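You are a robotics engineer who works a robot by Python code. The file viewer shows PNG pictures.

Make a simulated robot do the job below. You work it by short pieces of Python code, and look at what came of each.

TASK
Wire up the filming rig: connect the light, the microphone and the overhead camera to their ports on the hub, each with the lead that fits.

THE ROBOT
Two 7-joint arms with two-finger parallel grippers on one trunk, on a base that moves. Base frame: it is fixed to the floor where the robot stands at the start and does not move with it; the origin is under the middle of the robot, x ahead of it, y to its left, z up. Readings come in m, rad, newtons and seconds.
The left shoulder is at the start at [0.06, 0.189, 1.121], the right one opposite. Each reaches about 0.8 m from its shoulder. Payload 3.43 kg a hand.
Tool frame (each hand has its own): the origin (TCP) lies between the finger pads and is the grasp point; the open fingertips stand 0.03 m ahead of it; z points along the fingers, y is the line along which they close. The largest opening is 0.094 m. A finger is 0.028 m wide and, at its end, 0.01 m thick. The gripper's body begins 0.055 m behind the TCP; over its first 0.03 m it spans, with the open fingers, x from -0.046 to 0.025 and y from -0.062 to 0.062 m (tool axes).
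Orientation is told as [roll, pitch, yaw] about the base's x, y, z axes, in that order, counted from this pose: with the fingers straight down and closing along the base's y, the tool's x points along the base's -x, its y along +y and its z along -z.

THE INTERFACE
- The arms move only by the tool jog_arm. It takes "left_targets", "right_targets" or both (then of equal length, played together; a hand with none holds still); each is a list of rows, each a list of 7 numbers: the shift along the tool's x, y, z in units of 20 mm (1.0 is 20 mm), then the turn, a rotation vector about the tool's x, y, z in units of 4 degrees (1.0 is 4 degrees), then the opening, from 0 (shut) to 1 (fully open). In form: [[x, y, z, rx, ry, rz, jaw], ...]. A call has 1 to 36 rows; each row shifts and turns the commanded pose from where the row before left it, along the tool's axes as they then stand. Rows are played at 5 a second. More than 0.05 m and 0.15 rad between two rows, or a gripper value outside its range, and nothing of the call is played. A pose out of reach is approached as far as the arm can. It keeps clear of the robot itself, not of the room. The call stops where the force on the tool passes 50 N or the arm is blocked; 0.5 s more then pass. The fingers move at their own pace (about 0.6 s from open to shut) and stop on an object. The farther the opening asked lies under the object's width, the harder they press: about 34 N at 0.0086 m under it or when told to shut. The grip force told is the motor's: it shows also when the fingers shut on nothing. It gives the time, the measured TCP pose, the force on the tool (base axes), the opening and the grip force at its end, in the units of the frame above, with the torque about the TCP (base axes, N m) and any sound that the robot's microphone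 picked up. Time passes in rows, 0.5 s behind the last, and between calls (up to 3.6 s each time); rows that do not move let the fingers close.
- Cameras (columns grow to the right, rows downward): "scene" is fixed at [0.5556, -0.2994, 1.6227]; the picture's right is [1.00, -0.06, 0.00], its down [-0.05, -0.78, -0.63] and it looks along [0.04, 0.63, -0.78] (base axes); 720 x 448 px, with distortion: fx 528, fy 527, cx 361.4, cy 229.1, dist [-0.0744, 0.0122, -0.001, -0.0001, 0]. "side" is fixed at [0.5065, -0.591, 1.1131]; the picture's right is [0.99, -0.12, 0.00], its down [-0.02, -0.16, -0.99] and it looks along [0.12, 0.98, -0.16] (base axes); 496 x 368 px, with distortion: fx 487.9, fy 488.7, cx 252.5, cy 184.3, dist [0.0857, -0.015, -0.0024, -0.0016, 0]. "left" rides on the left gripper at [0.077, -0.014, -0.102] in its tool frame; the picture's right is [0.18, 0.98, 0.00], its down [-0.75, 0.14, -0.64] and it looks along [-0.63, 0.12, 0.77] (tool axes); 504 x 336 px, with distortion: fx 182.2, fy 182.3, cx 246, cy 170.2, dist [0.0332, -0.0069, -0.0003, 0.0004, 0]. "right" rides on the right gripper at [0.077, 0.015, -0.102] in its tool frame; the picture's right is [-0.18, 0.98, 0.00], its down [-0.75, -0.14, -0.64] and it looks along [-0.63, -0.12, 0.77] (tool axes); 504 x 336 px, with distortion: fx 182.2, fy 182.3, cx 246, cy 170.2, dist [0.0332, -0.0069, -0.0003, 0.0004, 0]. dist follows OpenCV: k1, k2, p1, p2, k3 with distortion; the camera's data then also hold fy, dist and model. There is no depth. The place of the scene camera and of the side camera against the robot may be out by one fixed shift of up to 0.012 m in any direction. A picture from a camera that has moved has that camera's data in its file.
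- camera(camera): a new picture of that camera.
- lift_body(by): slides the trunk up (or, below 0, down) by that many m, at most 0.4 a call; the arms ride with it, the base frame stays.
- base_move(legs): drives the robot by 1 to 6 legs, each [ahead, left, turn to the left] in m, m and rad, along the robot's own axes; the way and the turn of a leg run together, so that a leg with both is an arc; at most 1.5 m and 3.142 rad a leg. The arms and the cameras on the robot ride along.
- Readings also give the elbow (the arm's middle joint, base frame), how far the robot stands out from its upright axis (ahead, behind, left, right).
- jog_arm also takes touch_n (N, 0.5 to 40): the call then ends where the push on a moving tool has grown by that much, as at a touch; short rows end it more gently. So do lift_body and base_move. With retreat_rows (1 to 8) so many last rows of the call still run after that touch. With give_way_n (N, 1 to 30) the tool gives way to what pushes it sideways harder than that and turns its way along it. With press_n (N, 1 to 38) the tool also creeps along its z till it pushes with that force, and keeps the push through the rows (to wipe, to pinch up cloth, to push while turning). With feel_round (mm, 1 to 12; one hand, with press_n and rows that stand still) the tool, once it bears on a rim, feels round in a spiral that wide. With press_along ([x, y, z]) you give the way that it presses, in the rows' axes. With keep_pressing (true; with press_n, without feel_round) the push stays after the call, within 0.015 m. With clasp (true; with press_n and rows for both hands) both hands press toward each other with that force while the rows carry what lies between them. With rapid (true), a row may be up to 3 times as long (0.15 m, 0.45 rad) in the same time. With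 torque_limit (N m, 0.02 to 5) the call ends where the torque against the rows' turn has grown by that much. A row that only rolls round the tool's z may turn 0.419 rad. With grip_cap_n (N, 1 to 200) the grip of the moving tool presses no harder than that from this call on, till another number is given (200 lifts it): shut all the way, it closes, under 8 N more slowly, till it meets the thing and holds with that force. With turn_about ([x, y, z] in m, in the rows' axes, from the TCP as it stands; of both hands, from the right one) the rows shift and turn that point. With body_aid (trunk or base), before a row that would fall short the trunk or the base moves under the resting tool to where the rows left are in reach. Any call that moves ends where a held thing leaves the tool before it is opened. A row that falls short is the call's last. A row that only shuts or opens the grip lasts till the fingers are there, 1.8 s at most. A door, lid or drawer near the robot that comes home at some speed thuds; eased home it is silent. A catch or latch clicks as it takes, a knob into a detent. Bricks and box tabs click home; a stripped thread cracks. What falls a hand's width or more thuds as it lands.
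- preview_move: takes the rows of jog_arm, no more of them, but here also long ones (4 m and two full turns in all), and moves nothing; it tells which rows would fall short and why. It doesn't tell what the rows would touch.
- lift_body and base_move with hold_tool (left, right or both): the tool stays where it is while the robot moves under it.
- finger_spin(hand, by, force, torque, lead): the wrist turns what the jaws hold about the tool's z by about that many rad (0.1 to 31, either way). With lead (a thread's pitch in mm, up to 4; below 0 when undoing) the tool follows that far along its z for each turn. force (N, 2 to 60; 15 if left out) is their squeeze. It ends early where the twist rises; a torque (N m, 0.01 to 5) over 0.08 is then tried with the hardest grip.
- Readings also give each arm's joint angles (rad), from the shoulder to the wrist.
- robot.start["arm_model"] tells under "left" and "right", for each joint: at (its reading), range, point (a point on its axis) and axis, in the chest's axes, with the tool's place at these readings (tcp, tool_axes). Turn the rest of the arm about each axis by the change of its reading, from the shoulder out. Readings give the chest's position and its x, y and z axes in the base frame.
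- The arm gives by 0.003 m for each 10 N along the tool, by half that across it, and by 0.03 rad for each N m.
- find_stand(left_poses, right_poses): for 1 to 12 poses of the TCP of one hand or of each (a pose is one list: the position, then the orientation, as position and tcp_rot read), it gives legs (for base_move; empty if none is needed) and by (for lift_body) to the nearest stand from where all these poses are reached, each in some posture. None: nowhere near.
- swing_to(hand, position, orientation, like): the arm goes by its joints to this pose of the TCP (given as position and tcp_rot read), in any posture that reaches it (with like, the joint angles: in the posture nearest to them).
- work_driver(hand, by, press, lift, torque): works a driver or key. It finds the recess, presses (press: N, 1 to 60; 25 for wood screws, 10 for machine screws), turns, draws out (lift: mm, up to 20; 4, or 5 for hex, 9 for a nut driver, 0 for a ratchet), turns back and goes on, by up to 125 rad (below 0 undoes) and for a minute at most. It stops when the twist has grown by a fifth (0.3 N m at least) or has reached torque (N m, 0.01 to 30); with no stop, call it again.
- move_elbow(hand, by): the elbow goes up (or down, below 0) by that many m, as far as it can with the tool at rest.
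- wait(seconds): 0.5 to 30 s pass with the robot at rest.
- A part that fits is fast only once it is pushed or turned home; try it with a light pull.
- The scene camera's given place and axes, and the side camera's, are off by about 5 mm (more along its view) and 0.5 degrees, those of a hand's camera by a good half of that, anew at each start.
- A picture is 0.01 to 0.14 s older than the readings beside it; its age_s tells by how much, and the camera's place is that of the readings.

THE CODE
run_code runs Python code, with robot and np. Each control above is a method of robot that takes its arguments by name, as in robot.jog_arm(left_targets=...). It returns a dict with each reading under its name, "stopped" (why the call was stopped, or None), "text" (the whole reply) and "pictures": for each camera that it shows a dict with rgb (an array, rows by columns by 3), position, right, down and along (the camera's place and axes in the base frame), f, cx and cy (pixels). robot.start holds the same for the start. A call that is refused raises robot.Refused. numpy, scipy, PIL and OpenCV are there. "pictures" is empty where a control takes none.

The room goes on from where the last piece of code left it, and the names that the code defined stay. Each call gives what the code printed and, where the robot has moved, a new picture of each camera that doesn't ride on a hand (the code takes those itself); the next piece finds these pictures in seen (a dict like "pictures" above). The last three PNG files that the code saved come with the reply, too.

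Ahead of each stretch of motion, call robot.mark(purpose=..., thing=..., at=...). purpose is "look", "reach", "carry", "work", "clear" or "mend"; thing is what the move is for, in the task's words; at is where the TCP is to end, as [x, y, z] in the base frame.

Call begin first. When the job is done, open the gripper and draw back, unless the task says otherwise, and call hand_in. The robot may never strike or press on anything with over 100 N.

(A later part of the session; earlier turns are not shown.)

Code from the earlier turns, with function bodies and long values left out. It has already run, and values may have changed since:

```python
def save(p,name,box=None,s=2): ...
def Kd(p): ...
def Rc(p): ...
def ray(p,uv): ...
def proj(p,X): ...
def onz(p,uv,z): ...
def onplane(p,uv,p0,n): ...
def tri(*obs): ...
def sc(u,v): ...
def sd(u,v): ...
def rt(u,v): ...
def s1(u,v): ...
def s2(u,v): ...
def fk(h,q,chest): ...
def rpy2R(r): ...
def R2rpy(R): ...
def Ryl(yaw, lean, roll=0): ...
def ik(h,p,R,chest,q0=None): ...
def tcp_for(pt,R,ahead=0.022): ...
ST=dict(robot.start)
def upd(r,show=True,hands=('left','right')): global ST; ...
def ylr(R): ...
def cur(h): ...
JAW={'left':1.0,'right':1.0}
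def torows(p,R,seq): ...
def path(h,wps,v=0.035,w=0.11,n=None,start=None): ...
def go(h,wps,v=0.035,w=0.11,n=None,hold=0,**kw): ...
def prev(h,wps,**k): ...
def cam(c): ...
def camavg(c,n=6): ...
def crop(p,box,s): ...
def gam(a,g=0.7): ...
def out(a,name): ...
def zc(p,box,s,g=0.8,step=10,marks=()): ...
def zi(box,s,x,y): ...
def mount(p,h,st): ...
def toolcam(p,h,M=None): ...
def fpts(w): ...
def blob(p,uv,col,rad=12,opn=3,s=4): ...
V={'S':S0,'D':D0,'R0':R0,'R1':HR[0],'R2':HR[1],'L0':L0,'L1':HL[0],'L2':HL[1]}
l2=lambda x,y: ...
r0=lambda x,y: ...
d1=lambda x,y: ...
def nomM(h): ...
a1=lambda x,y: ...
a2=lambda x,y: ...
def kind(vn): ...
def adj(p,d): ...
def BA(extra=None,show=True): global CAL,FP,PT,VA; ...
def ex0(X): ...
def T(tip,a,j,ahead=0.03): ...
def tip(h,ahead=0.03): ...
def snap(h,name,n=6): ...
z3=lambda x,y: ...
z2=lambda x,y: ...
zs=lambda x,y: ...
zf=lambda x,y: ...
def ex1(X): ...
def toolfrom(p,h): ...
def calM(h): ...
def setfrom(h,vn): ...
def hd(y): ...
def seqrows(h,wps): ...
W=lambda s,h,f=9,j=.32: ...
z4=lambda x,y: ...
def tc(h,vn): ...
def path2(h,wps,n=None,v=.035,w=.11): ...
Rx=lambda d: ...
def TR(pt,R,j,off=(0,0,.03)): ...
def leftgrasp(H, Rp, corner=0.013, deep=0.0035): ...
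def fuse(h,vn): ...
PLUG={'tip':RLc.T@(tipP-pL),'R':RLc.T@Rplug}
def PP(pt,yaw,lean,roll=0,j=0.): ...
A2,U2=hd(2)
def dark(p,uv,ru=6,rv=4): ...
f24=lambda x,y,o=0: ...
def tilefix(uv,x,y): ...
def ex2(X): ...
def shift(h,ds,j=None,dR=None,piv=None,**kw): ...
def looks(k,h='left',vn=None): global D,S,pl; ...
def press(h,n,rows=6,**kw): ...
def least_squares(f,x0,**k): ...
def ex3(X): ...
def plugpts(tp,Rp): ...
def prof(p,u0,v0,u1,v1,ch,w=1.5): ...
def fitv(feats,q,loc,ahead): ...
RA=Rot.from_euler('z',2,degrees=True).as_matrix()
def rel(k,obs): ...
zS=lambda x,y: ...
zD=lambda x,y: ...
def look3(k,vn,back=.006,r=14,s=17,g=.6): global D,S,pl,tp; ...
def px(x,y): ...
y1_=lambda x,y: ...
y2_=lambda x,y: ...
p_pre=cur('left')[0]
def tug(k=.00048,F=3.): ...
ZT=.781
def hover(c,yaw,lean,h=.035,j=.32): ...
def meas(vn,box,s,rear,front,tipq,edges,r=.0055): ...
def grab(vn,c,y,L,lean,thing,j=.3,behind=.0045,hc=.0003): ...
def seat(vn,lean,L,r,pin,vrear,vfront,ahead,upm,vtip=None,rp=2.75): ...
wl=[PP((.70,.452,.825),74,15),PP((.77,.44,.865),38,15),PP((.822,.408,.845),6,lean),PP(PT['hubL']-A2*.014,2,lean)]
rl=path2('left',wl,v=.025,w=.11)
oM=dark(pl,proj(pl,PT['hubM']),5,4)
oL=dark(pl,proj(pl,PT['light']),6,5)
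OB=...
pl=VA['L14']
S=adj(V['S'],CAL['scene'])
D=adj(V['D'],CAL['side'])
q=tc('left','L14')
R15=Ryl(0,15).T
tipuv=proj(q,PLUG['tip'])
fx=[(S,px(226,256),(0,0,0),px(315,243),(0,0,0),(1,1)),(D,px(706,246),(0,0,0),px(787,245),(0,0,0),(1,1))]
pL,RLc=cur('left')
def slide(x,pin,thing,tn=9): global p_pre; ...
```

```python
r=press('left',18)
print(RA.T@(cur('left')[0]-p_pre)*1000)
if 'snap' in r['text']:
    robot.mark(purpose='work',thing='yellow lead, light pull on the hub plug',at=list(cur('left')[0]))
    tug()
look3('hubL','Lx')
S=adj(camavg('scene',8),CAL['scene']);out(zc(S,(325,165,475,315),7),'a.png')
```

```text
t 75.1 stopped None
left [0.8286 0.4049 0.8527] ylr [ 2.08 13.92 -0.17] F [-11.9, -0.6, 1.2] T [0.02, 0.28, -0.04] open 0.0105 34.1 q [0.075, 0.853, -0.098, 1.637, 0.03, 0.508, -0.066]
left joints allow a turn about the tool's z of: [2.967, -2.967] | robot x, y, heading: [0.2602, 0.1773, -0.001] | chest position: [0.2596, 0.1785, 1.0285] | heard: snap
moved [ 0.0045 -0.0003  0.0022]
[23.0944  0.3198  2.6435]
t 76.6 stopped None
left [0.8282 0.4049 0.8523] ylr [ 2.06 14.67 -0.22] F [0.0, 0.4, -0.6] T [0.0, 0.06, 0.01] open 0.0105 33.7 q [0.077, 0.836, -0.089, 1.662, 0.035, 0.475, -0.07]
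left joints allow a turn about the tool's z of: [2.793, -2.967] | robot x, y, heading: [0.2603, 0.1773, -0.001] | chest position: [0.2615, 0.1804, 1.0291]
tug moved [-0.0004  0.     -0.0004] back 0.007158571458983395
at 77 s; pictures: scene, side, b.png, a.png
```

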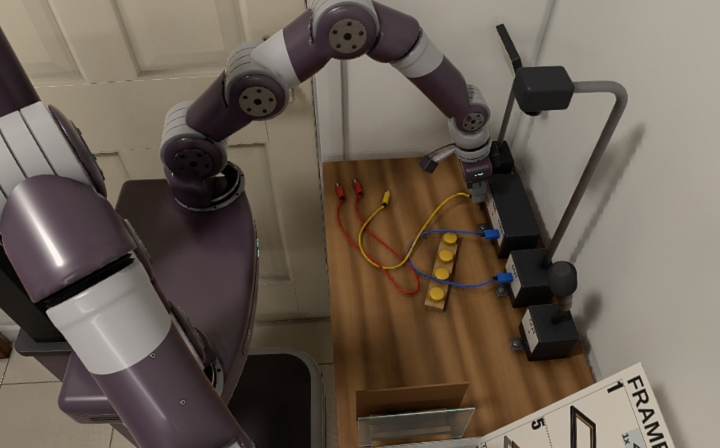

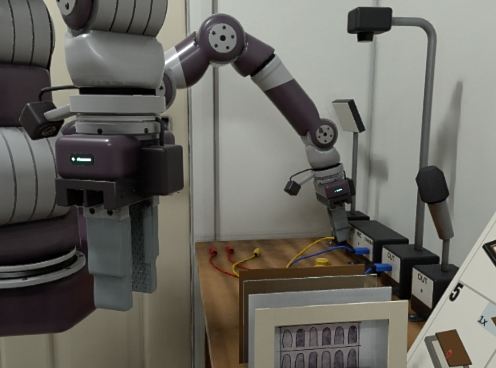

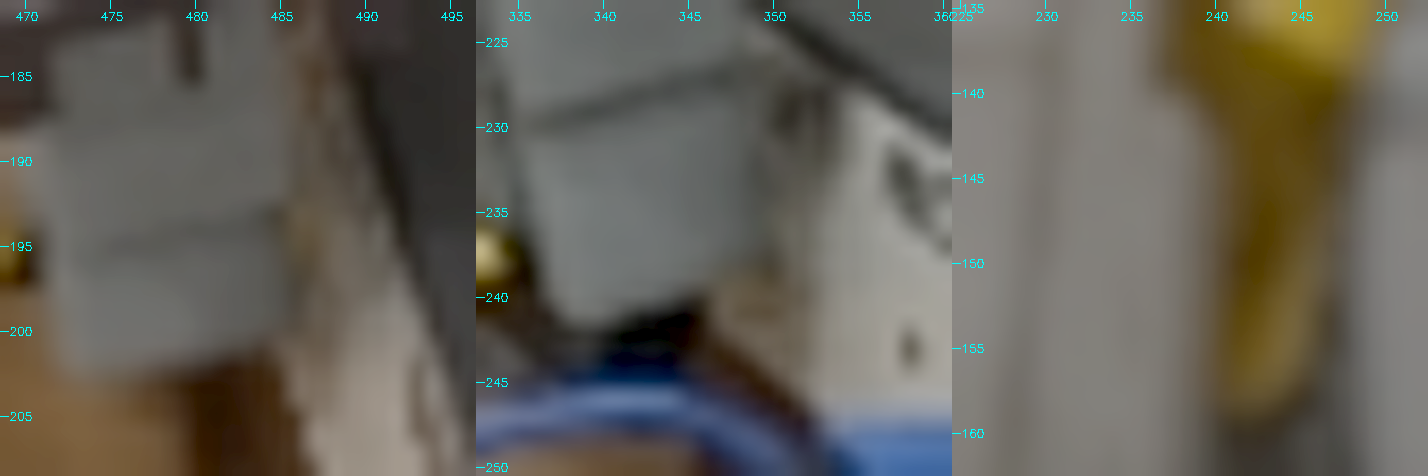

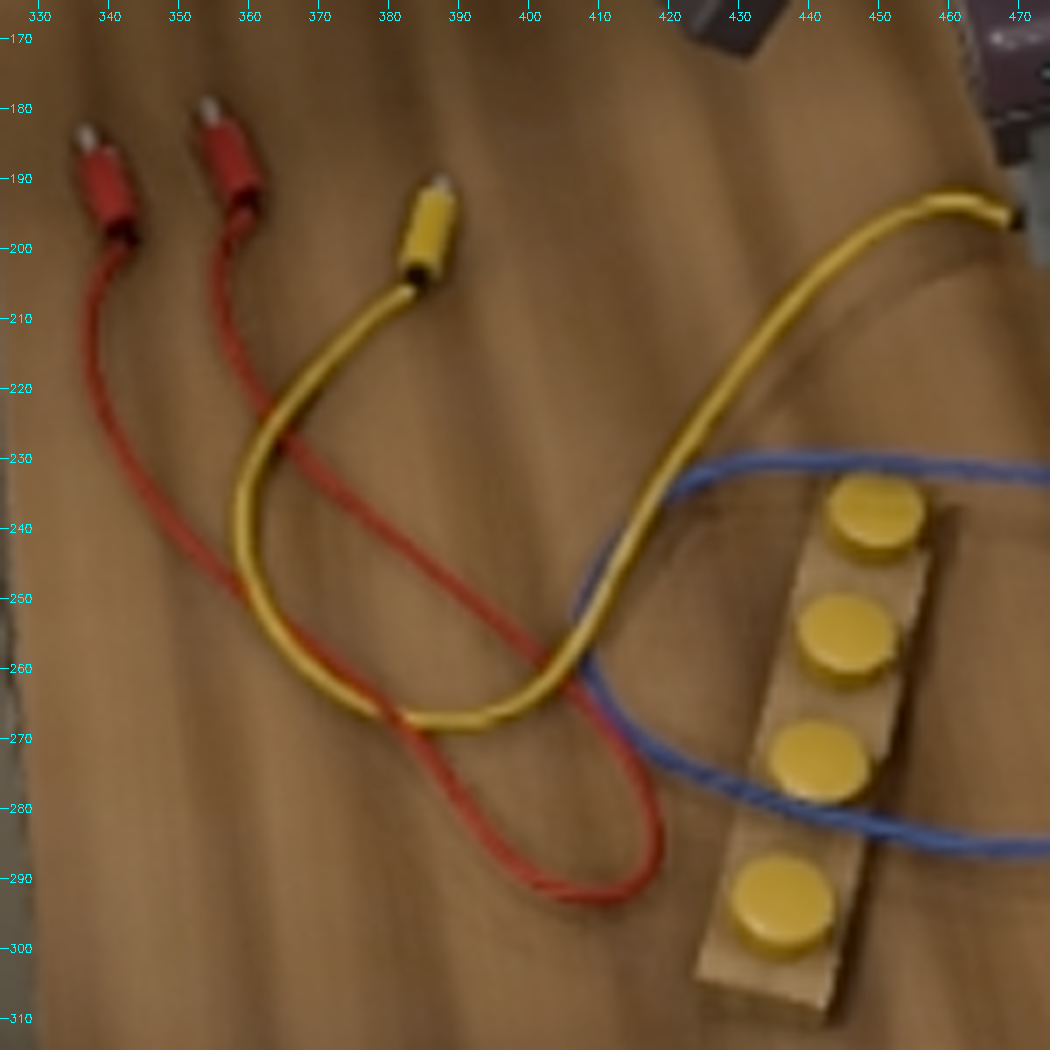

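```python
p0=cur('left')[0]
r=shift('left',[-A2*x for x in(.001,.0016,.0016,.0016)]);print(cur('left')[0]-p0)
zs7=lambda x,y: zi((325,165),7,x,y)
F_,R_=onz(S,zs7(438,195),ZT+.006),onz(S,zs7(417,275),ZT+.006);d=F_-R_;yy=np.degrees(np.arctan2(d[1],d[0]));print((F_+R_)/2,yy)
if ST['left_force'][0]>1.5 and abs(cur('left')[0][0]-p0[0])<.001:
    pL,RLc=cur('left');JAW['left']=.3
    hv=hover((F_+R_)/2,yy,15,j=.3)
    wl=[(pL-RLc[:,2]*.035,RLc,.3),TR((.73,.42,.865),Ryl(40,15),.3),hv]
    rl=[[0,0,0,0,0,0,.3]]*2+path2('left',wl,v=.03,w=.115)
    tx=robot.preview_move(left_targets=rl)['text'];print(len(rl),tx)
    if 'every row' in tx:
        robot.mark(purpose='reach',thing='yellow lead, second plug',at=list(hv[0]))
        upd(robot.jog_arm(left_targets=rl),hands=('left',))
        pl=snap('left','L15')
        out(zc(pl,(0,0,504,240),2.4,step=50),'a.png')
        out(zc(pl,(205,75,285,145),12,g=.7),'b.png')
```

```text
t 77.5 stopped None
left [0.8294 0.4054 0.8515] ylr [ 1.97 15.07 -0.33] F [5.3, -0.1, -1.2] T [-0.05, -0.04, -0.02] open 0.0105 33.8 q [0.077, 0.829, -0.086, 1.672, 0.038, 0.463, -0.075]
left joints allow a turn about the tool's z of: [2.793, -2.967] | robot x, y, heading: [0.2603, 0.1773, -0.001] | chest position: [0.2616, 0.1791, 1.0279]
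[ 0.0012  0.0005 -0.0008]
[0.6529 0.4395 0.787 ] 74.41245289704187
at 78 s; pictures: scene, side
```

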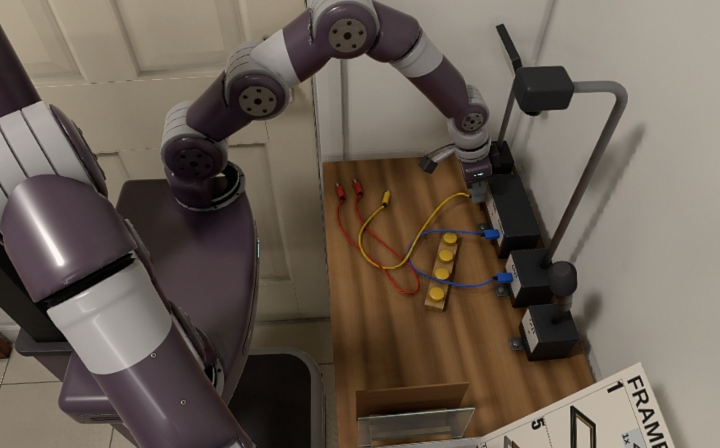

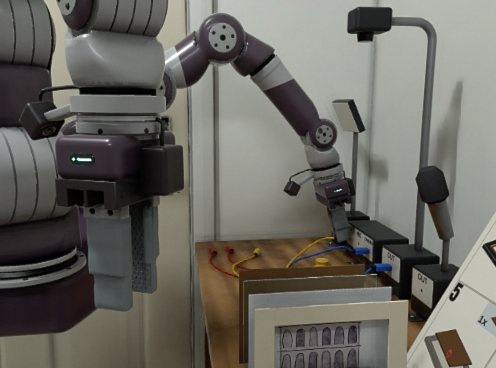

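```python
pL,RLc=cur('left');JAW['left']=.3
hv=hover((F_+R_)/2,yy,15,j=.3)
wl=[(pL-RLc[:,2]*.035,RLc,.3),TR((.73,.42,.865),Ryl(40,15),.3),hv]
rl=[[0,0,0,0,0,0,.3]]*2+path2('left',wl,v=.03,w=.115)
tx=robot.preview_move(left_targets=rl)['text'];print(len(rl),tx)
if 'every row' in tx:
    robot.mark(purpose='reach',thing='yellow lead, second plug',at=list(hv[0]))
    upd(robot.jog_arm(left_targets=rl),hands=('left',))
    pl=snap('left','L15')
    out(zc(pl,(0,0,504,240),2.4,step=50),'a.png')
    out(zc(pl,(205,75,285,145),12,g=.7),'b.png')
```

```text
18 every row is in reach
t 82.2 stopped None
left [0.646  0.4259 0.8453] ylr [74.46 14.9   0.33] F [-0.8, 0.6, 0.5] T [0.0, 0.03, 0.02] open 0.0284 0.0 q [0.016, 0.405, 0.216, 2.15, -0.716, 0.387, 1.951]
left joints allow a turn about the tool's z of: [4.887, -1.047] | robot x, y, heading: [0.2602, 0.1774, -0.001] | chest position: [0.2596, 0.1794, 1.0289]
at 82 s; pictures: scene, side, a.png, b.png
```

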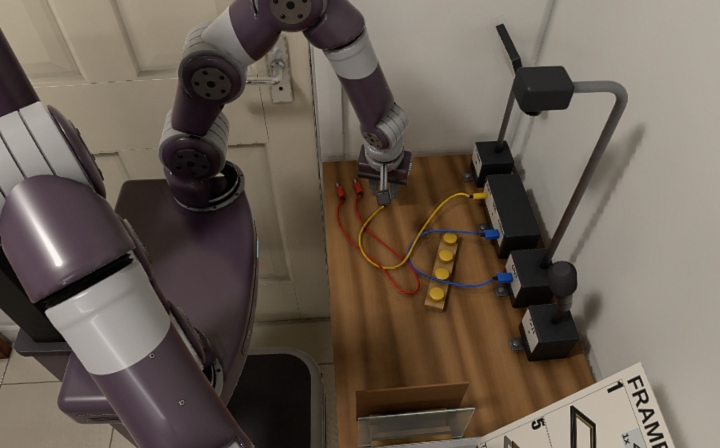

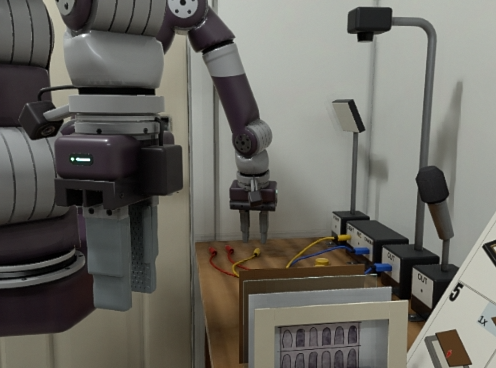

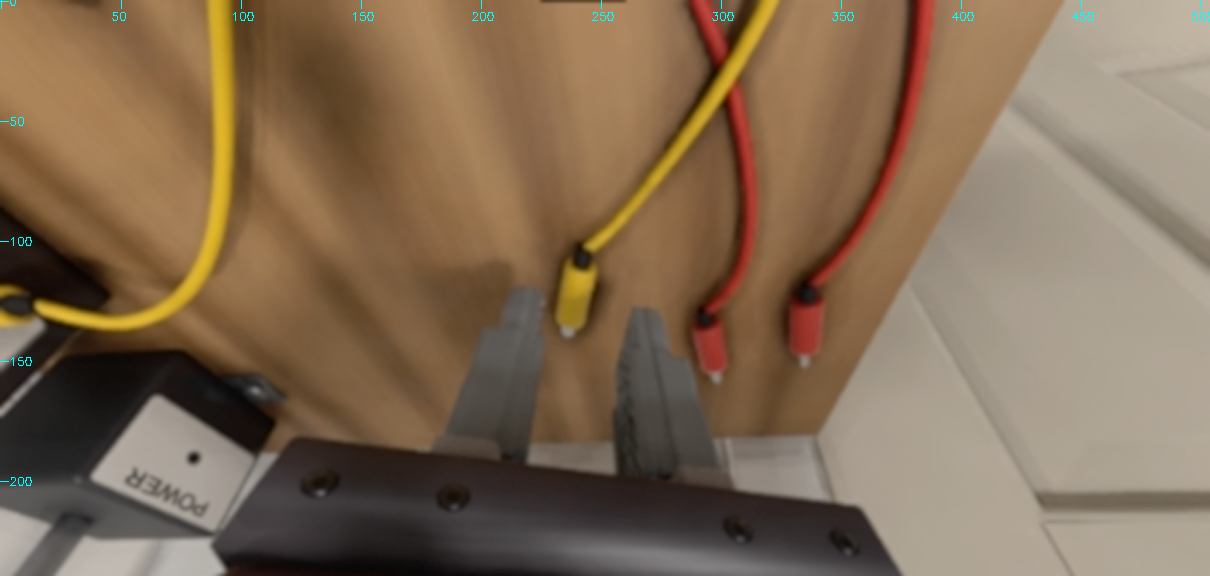

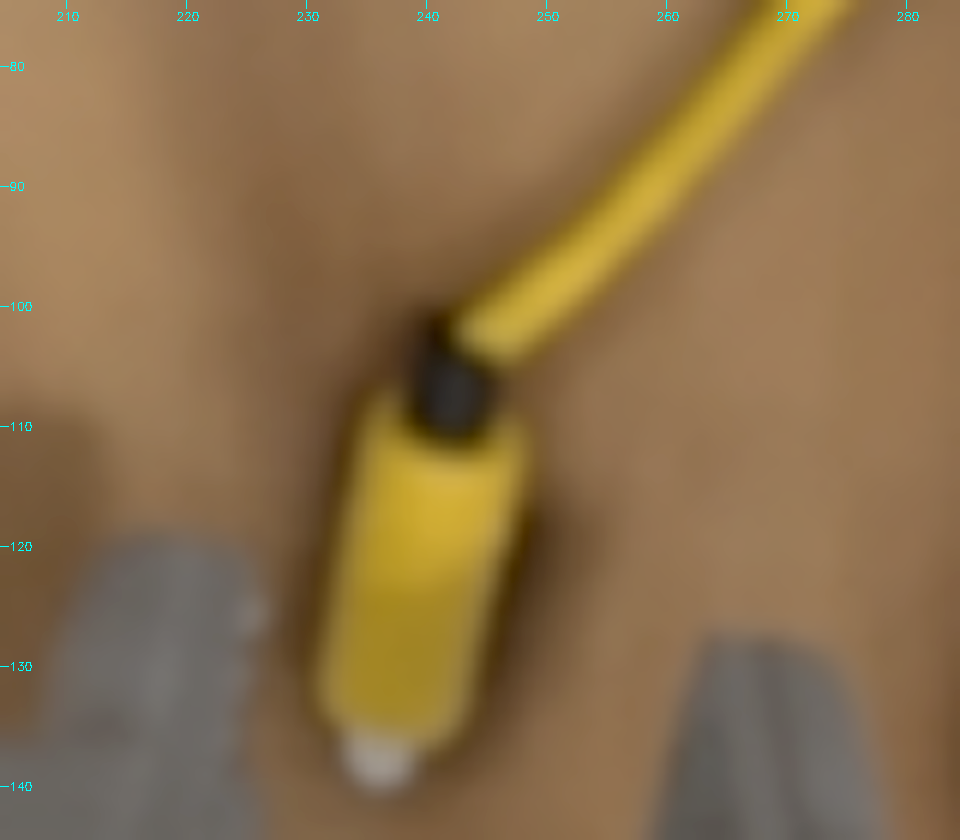

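```python
c,y,L=meas('L15',(205,75),12,(450,410),(390,712),(378,768),((338,560),(498,582)))
grab('L15',c,(y+yy)/2,L,15,'yellow lead, second plug',behind=.0048)
pl=snap('left','L16')
out(zc(pl,(215,105,275,175),12,g=.6),'b.png')
print(onz(S,sc(560,120),ZT),onz(S,sc(46,150),ZT))
```

```text
rear [0.6487 0.4264 0.7865] front [0.6572 0.4565 0.7865] tip [0.6592 0.4632 0.7865] len 0.03127305677333759 pin 0.006923444661883993 yaw 74.19048259408643 dia 0.013039674604200923
cam-fused [ 0.     -0.0001  0.0004]
t 84.4 stopped None
left [0.649  0.431  0.8138] ylr [73.94 15.01 -0.11] F [-0.4, 0.0, -0.7] T [0.0, 0.01, -0.03] open 0.0107 34.2 q [0.035, 0.447, 0.323, 2.08, -0.888, 0.321, 2.108]
left joints allow a turn about the tool's z of: [5.236, -1.222] | robot x, y, heading: [0.2602, 0.1774, -0.001] | chest position: [0.2596, 0.1795, 1.0289]
tip [0.6512 0.4385 0.7848] [0.6522 0.4389 0.7853]
[0.8567 0.5712 0.781 ] [0.5211 0.5577 0.781 ]
at 84 s; pictures: scene, side, b.png
```

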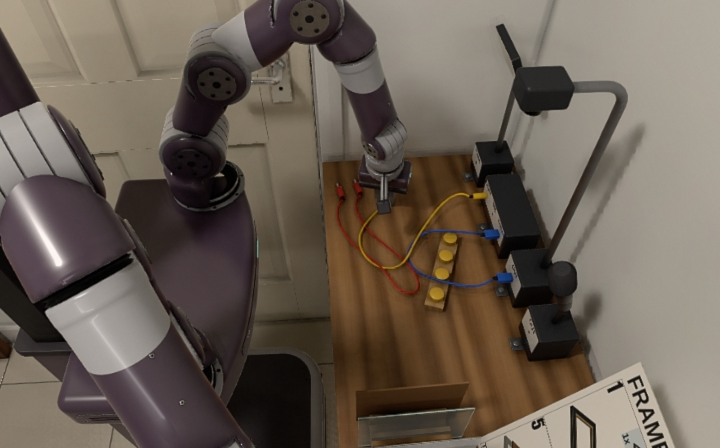

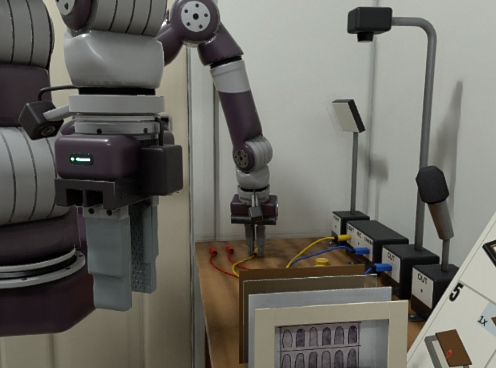

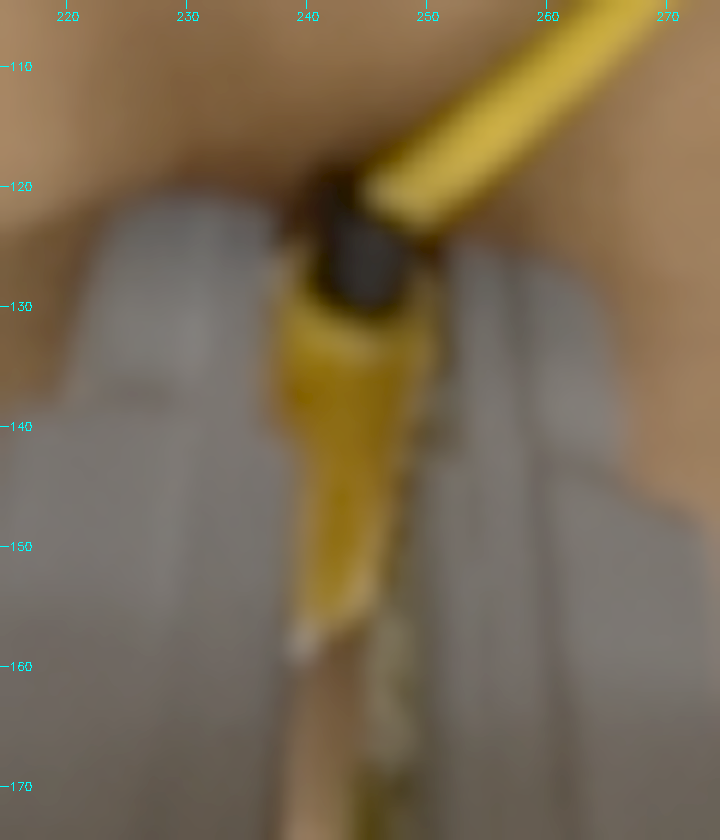

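```python
PLUG['tip'],x=seat('L16',15,28.5,5.5,9,133.5,157.1,17.3,1.3,159.7)
PLUG['tip']=PLUG['tip']+R15[:,2]*.0008
ST['left_position'],Rf=fuse('left','L16');ST['left_tcp_rot']=R2rpy(Rf)
wl=[PP((.668,.468,.815),70,15),PP((.75,.495,.842),34,15),PP((.815,.499,.835),6,15),PP(PT['light']-A2*.014,2,15)]
rl=path2('left',wl,v=.025,w=.11)
tx=robot.preview_move(left_targets=rl)['text'];print(len(rl),tx)
if 'every row' in tx:
    robot.mark(purpose='carry',thing='yellow lead, second plug to the light',at=list(wl[-1][0]))
    upd(robot.jog_arm(left_targets=rl),hands=('left',))
    look3('light','L17',back=.01,r=17,s=14)
    out(zc(pl,(100,90,400,210),4,step=20,marks=proj(pl,[PT[k] for k in('light','hubL','hubM')])),'a.png')
    pL,RLc=fuse('left','L17');print(pL+RLc@PLUG['tip'],PT['light'])
```

```text
ahead,up,pitch [16.82  0.73  0.29] [ 0.17 -0.37 -0.4  -0.47  0.68]
16 every row is in reach
t 88.0 stopped None
left [0.8029 0.5006 0.8524] ylr [ 2.45 15.18 -0.06] F [0.0, -0.3, -0.1] T [0.02, -0.02, -0.03] open 0.0107 33.7 q [0.288, 0.796, -0.059, 1.696, 0.145, 0.454, -0.368]
left joints allow a turn about the tool's z of: [2.618, -3.316] | robot x, y, heading: [0.2602, 0.1774, -0.001] | chest position: [0.2601, 0.1799, 1.0289]
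[0.837  0.5012 0.8248] [0.8499 0.5    0.8247]
at 88 s; pictures: scene, side, b.png, a.png
```

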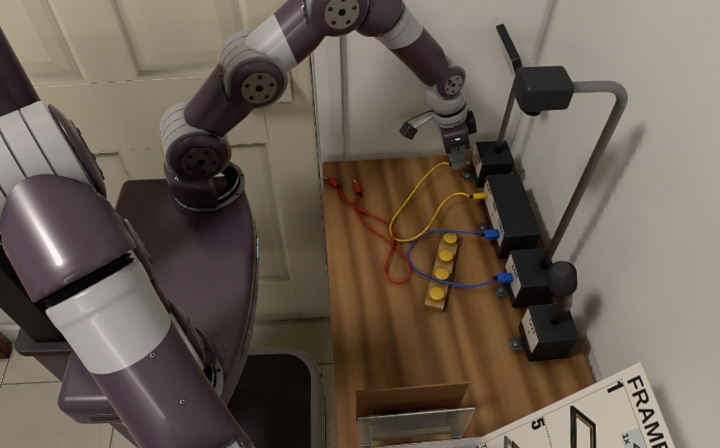

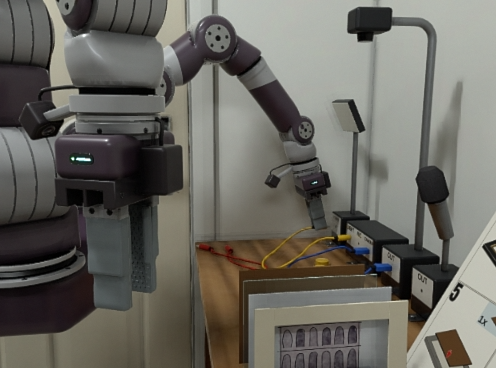

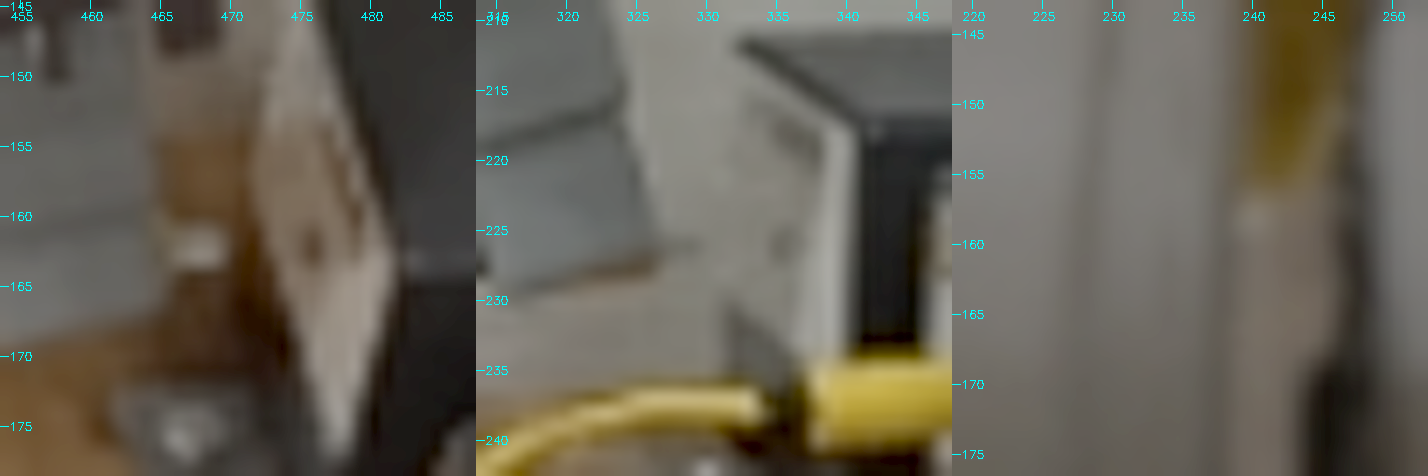

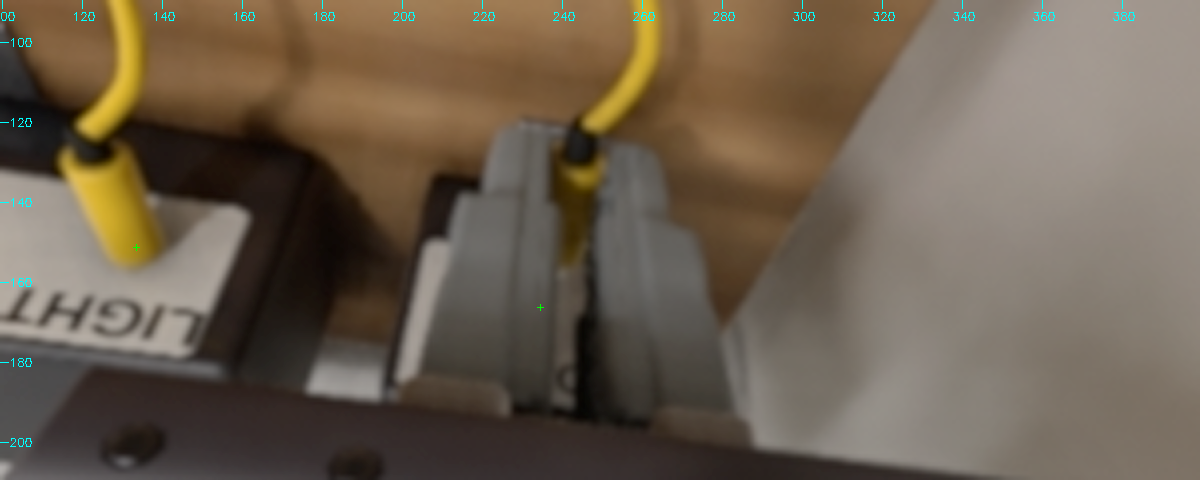

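```python
out(np.hstack([zc(V['L17'],(195,138,225,168),16,g=.7,step=5),zc(V['L14'],(283,153,313,183),16,g=.7,step=5),zc(V['L17'],(145,128,175,158),16,g=.7,step=5)]),'a.png')
out(np.hstack([zc(V['L12'],(40,108,70,138),16,g=.7,step=5),zc(V['L5'],(322,165,352,195),16,g=.7,step=5),zc(V['L17'],(118,135,148,165),16,g=.7,step=5,marks=proj(pl,[PT['hubL']+RA@[0,.00575*np.cos(t),.00575*np.sin(t)] for t in np.arange(0,6.2,.785)]))]),'b.png')
```

```text
at 88 s; pictures: a.png, b.png
```

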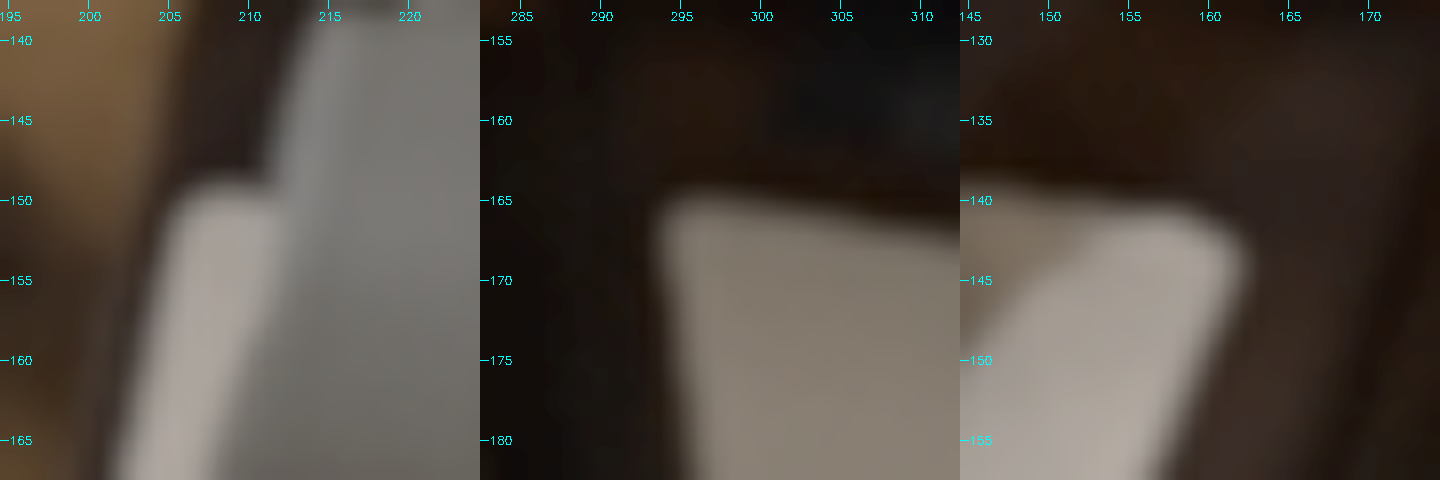

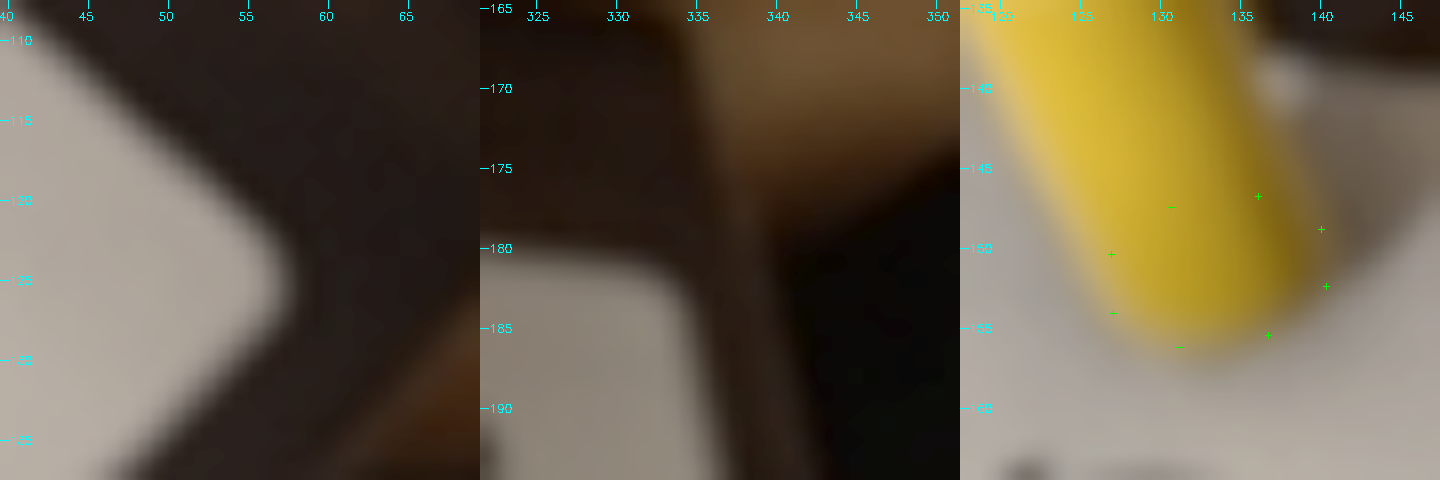

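```python
cn=onplane(VA['L14'],(293.1,164.5),PT['light'],A2);off=RA.T@(cn-PT['light'])*1000;print(off,proj(pl,cn))
q=tc('left','L17');tipuv=proj(q,PLUG['tip']);print(tipuv,proj(q,PLUG['tip']+R15@[-.009,0,.0055]))
fx=[(S,px(226,247),(0,0,0),px(314,246),(0,0,0),(1,1)),(D,px(700,229),(0,0,0),px(783,244),(0,0,0),(.3,.6))]
rel('light',fx)
x=rel('light',fx+[(pl,tipuv,(0,0,0),(205.9,148.7),off,(.8,.6))])
```

```text
[  0.     -32.2147 -17.0246] [205.0866 148.4368]
[237.5272 158.7525] [238.5211 157.3607]
port-tip [15.13  3.08 -3.92] res [-0.02 -0.    0.06 -0.  ] sd [0.94 2.02 1.67]
port-tip [14.27  0.08 -1.43] res [-0.12 -0.17  0.04  0.42 -0.06  0.1 ] sd [0.65 0.36 0.62]
at 88 s; pictures: none, as the robot has not moved
```

```python
def home(name,gap,minin=.003):
    went=np.dot(cur('left')[0]-p_pre,A2)
    if went<gap+minin: print('NOT IN');return False
    r=press('left',18,rows=6);print('total',RA.T@(cur('left')[0]-p_pre)*1000)
    if 'snap' in r['text']:
        robot.mark(purpose='work',thing=name,at=list(cur('left')[0]))
        tug(k=.00055,F=3.);return True
r=slide([14.2,-.15,-1.2],.009,'yellow lead, push the plug into the light')
home('yellow lead, light pull on the plug of the light',.0142)
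look3('light','Lx')
S=adj(camavg('scene',8),CAL['scene']);out(zc(S,(315,155,465,305),7),'a.png')
```

```text
t 91.1 stopped stopped in row 12 (left hand): the force on the tool changed by as much as was asked; the commanded pose now lies on the row's line, as far along as the tool got
left [0.822  0.4994 0.8515] ylr [ 2.06 14.84  0.  ] F [-2.1, 0.7, -0.2] T [0.01, 0.05, 0.05] open 0.0104 33.7 q [0.278, 0.855, -0.079, 1.6, 0.124, 0.517, -0.339]
left joints allow a turn about the tool's z of: [2.618, -3.316] | robot x, y, heading: [0.2603, 0.1774, -0.001] | chest position: [0.2598, 0.1799, 1.0289] | stopped in row 12 (left hand): the force on the tool changed by as much as was asked; the commanded pose now lies on the row's line, as far along as the tool got
went [19.0465 -1.8658 -0.9   ] gap 14.2
t 92.5 stopped None
left [0.8263 0.4999 0.8521] ylr [ 2.22 14.21 -0.06] F [-11.6, 0.9, 2.5] T [0.02, 0.27, 0.09] open 0.0104 34.1 q [0.272, 0.88, -0.086, 1.562, 0.11, 0.548, -0.323]
left joints allow a turn about the tool's z of: [2.618, -3.316] | robot x, y, heading: [0.2602, 0.1774, -0.001] | chest position: [0.2578, 0.1808, 1.0298] | heard: snap
moved [0.0043 0.0005 0.0006]
total [23.3613 -1.5162 -0.3   ]
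t 94.0 stopped None
left [0.8258 0.4999 0.8517] ylr [ 2.12 15.07  0.  ] F [5.3, -0.9, 0.6] T [0.02, -0.17, -0.01] open 0.0104 34.1 q [0.278, 0.859, -0.077, 1.59, 0.129, 0.517, -0.344]
left joints allow a turn about the tool's z of: [2.618, -3.316] | robot x, y, heading: [0.2603, 0.1773, -0.001] | chest position: [0.2613, 0.18, 1.0282]
tug moved [-0.0005  0.     -0.0004] back 0.008008838225514093
at 94 s; pictures: scene, side, b.png, a.png
```

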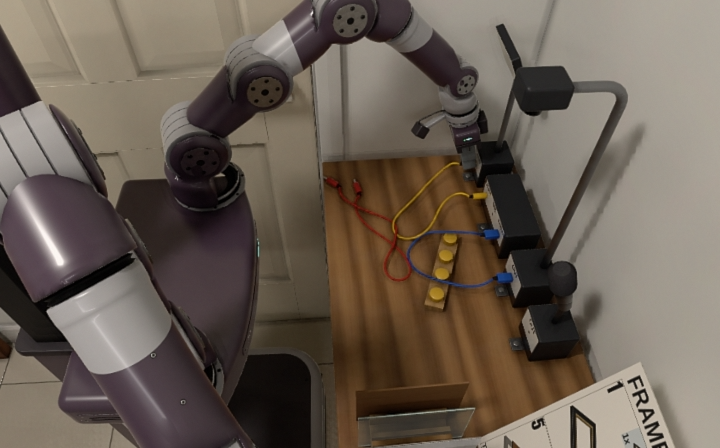

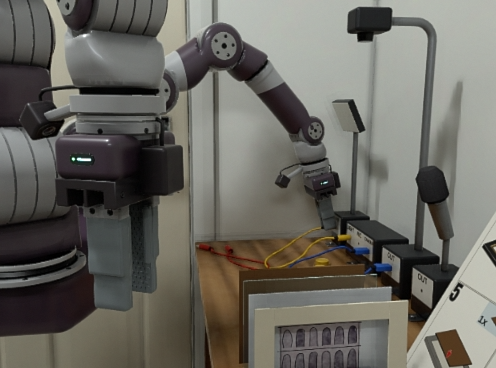

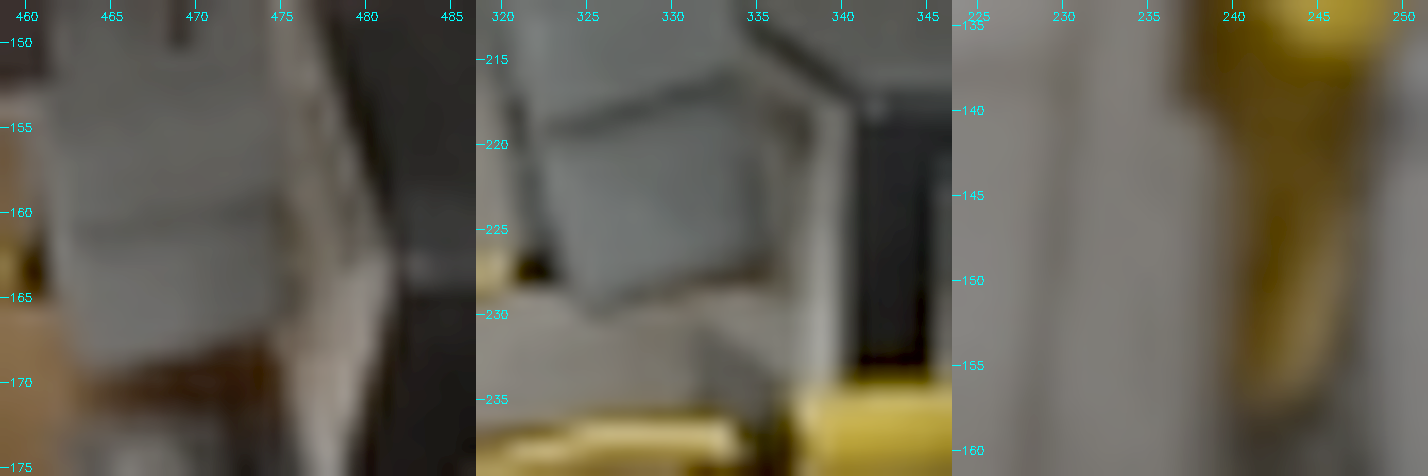

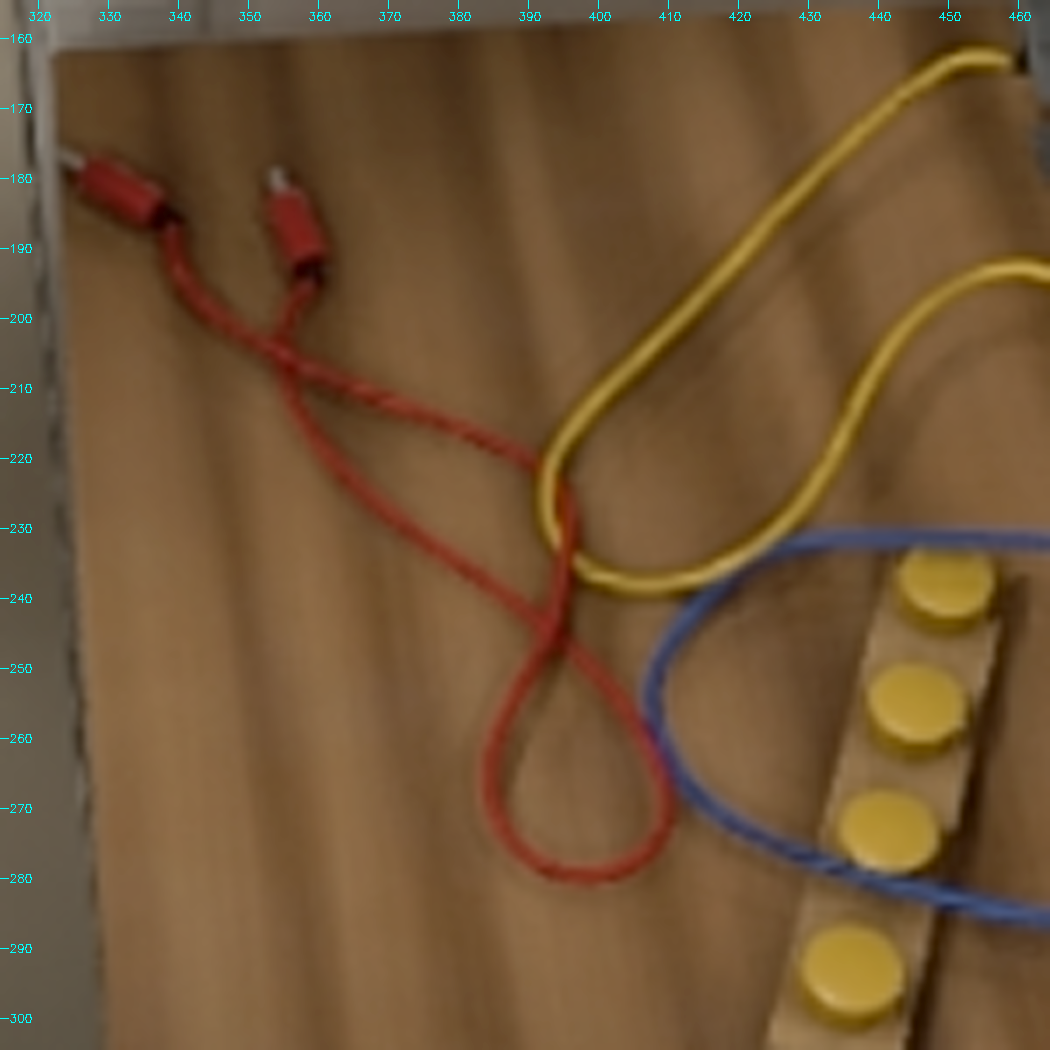

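```python
zs7=lambda x,y: zi((315,155),7,x,y)
F_,R_=onz(S,zs7(86,171),ZT+.006),onz(S,zs7(160,211),ZT+.006);d=F_-R_;yy=np.degrees(np.arctan2(d[1],d[0]));print((F_+R_)/2,yy,np.linalg.norm(d),onz(S,zs7(62,155),ZT+.006))
pL,RLc=cur('left');JAW['left']=.3
hv=hover((F_+R_)/2,yy,15,j=.3)
print(ik('left',hv[0],hv[1],np.array(ST['chest position']),[.3,.2,.5,2.1,-.5,.5,2.5]))
wl=[(pL-RLc[:,2]*.035,RLc,.3),TR((.73,.475,.87),Ryl(50,15),.3),TR((.62,.47,.855),Ryl(100,15),.3),hv]
rl=[[0,0,0,0,0,0,.3]]*2+path2('left',wl,v=.03,w=.125)
tx=robot.preview_move(left_targets=rl)['text'];print(len(rl),tx)
if 'every row' in tx:
    robot.mark(purpose='reach',thing='red lead, first plug',at=list(hv[0]))
    upd(robot.jog_arm(left_targets=rl),hands=('left',))
    pl=snap('left','L18')
    out(zc(pl,(0,0,504,240),2.4,step=50),'a.png')
    out(zc(pl,(205,75,285,145),12,g=.7),'b.png')
```

```text
[0.5412 0.4915 0.787 ] 141.3763397590966 0.028797956703307627 [0.5226 0.5077 0.787 ]
(array([ 0.2912,  0.2005,  0.4897,  2.0998, -0.423 ,  0.5437,  2.5602]), np.float64(3.142691787764902e-05), np.float64(1.260633954468076e-05))
28 every row is in reach
t 100.6 stopped None
left [0.5488 0.4829 0.8446] ylr [141.56  15.3   -0.28] F [0.0, -0.1, -0.7] T [-0.02, -0.01, 0.02] open 0.0282 0.0 q [0.284, 0.312, 0.295, 2.224, -0.464, 0.51, 2.613]
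left joints allow a turn about the tool's z of: [5.585, -0.349] | robot x, y, heading: [0.2602, 0.1773, -0.001] | chest position: [0.2604, 0.1805, 1.0289]
at 101 s; pictures: scene, side, a.png, b.png
```

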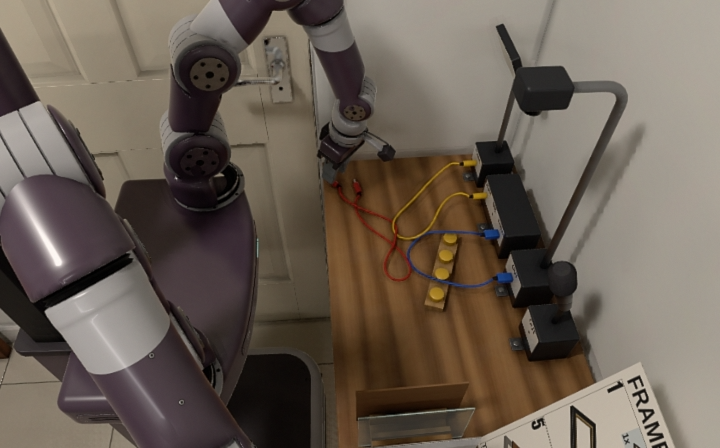

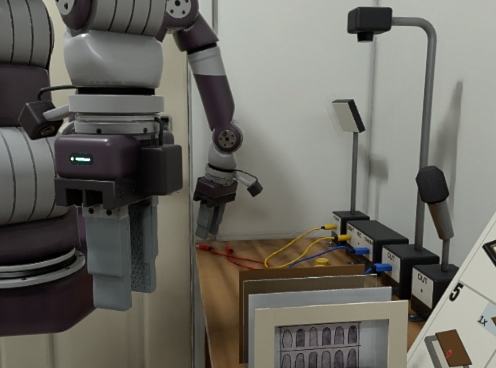

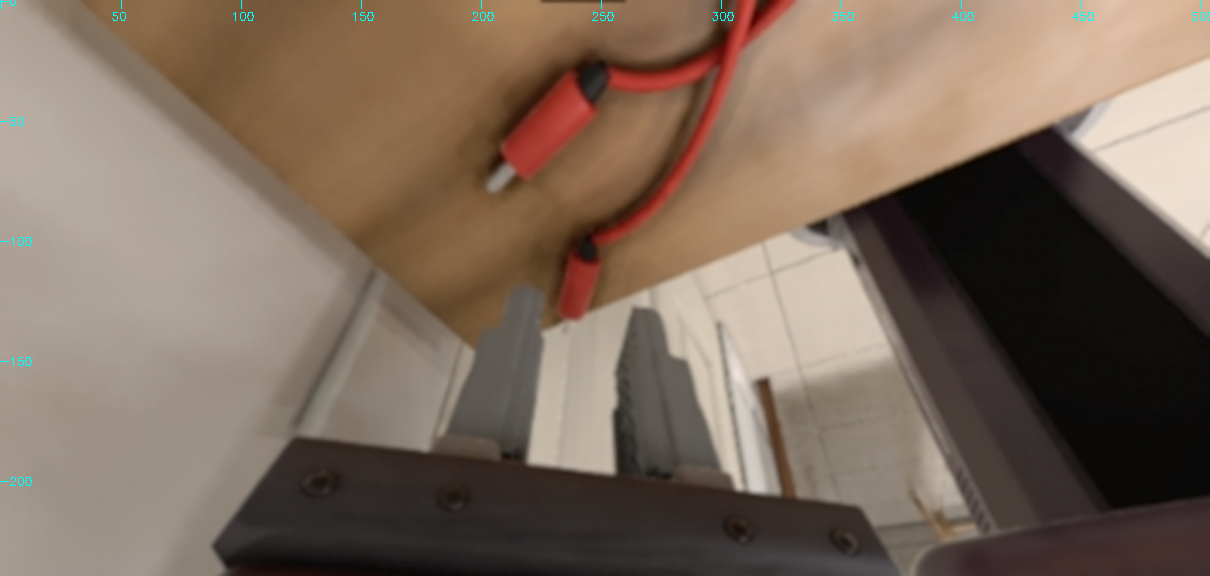

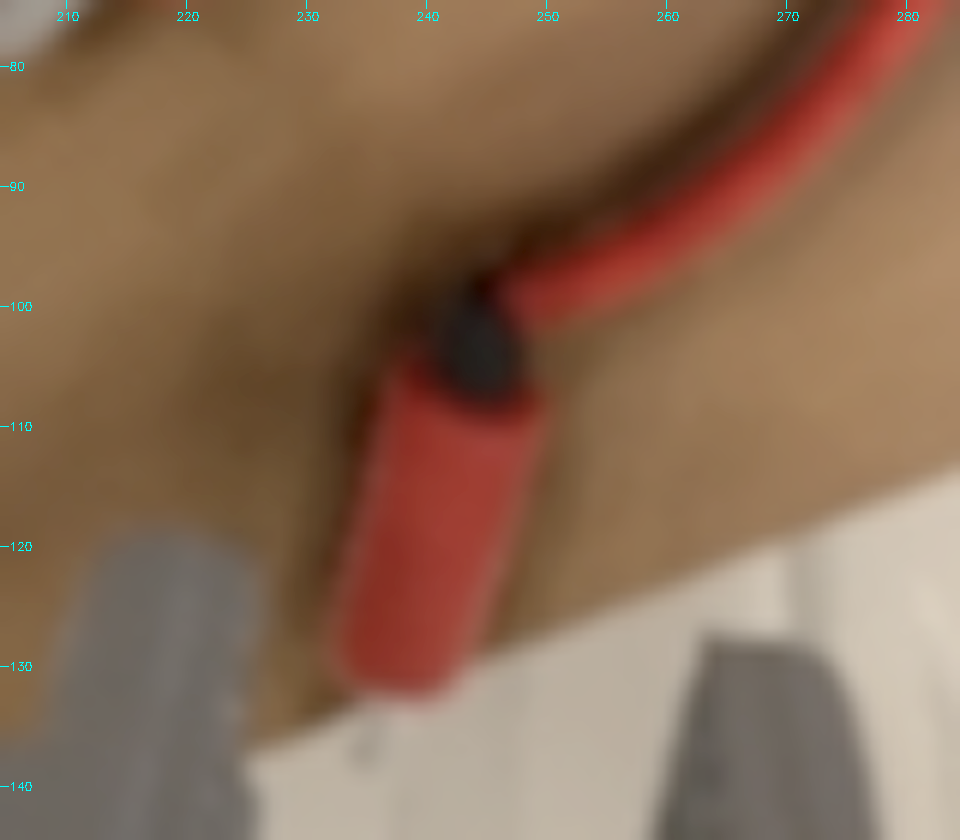

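```python
c,y,L=meas('L18',(205,75),12,(474,378),(400,668),(366,755),((358,520),(513,545)))
print([onz(VA['L18'],f24(*w),ZT+.0055) for w in[(580,88),(515,165),(492,187)]])
grab('L18',c,(y*2+yy)/3,L,15,'red lead, first plug',behind=.005)
pl=snap('left','L19')
out(zc(pl,(215,105,275,175),12,g=.6),'b.png')
```

```text
rear [0.5522 0.4833 0.7865] front [0.5301 0.5025 0.7865] tip [0.5225 0.5104 0.7865] len 0.029313626002397414 pin 0.010915829848698847 yaw 138.9305231211092 dia 0.012374801435371964
[array([0.5983, 0.46  , 0.7865]), array([0.5901, 0.4877, 0.7865]), array([0.5879, 0.4986, 0.7865])]
cam-fused [0.0005 0.0001 0.0003]
t 102.8 stopped None
left [0.5509 0.4853 0.8142] ylr [139.53  15.01   0.06] F [-0.1, 0.2, -0.5] T [-0.01, 0.04, 0.02] open 0.0108 34.3 q [0.293, 0.426, 0.29, 2.225, -0.583, 0.405, 2.702]
left joints allow a turn about the tool's z of: [5.76, -0.349] | robot x, y, heading: [0.2602, 0.1774, -0.001] | chest position: [0.2597, 0.1807, 1.0281]
tip [0.545  0.4903 0.7852] [0.5441 0.4904 0.7853]
at 103 s; pictures: scene, side, b.png
```

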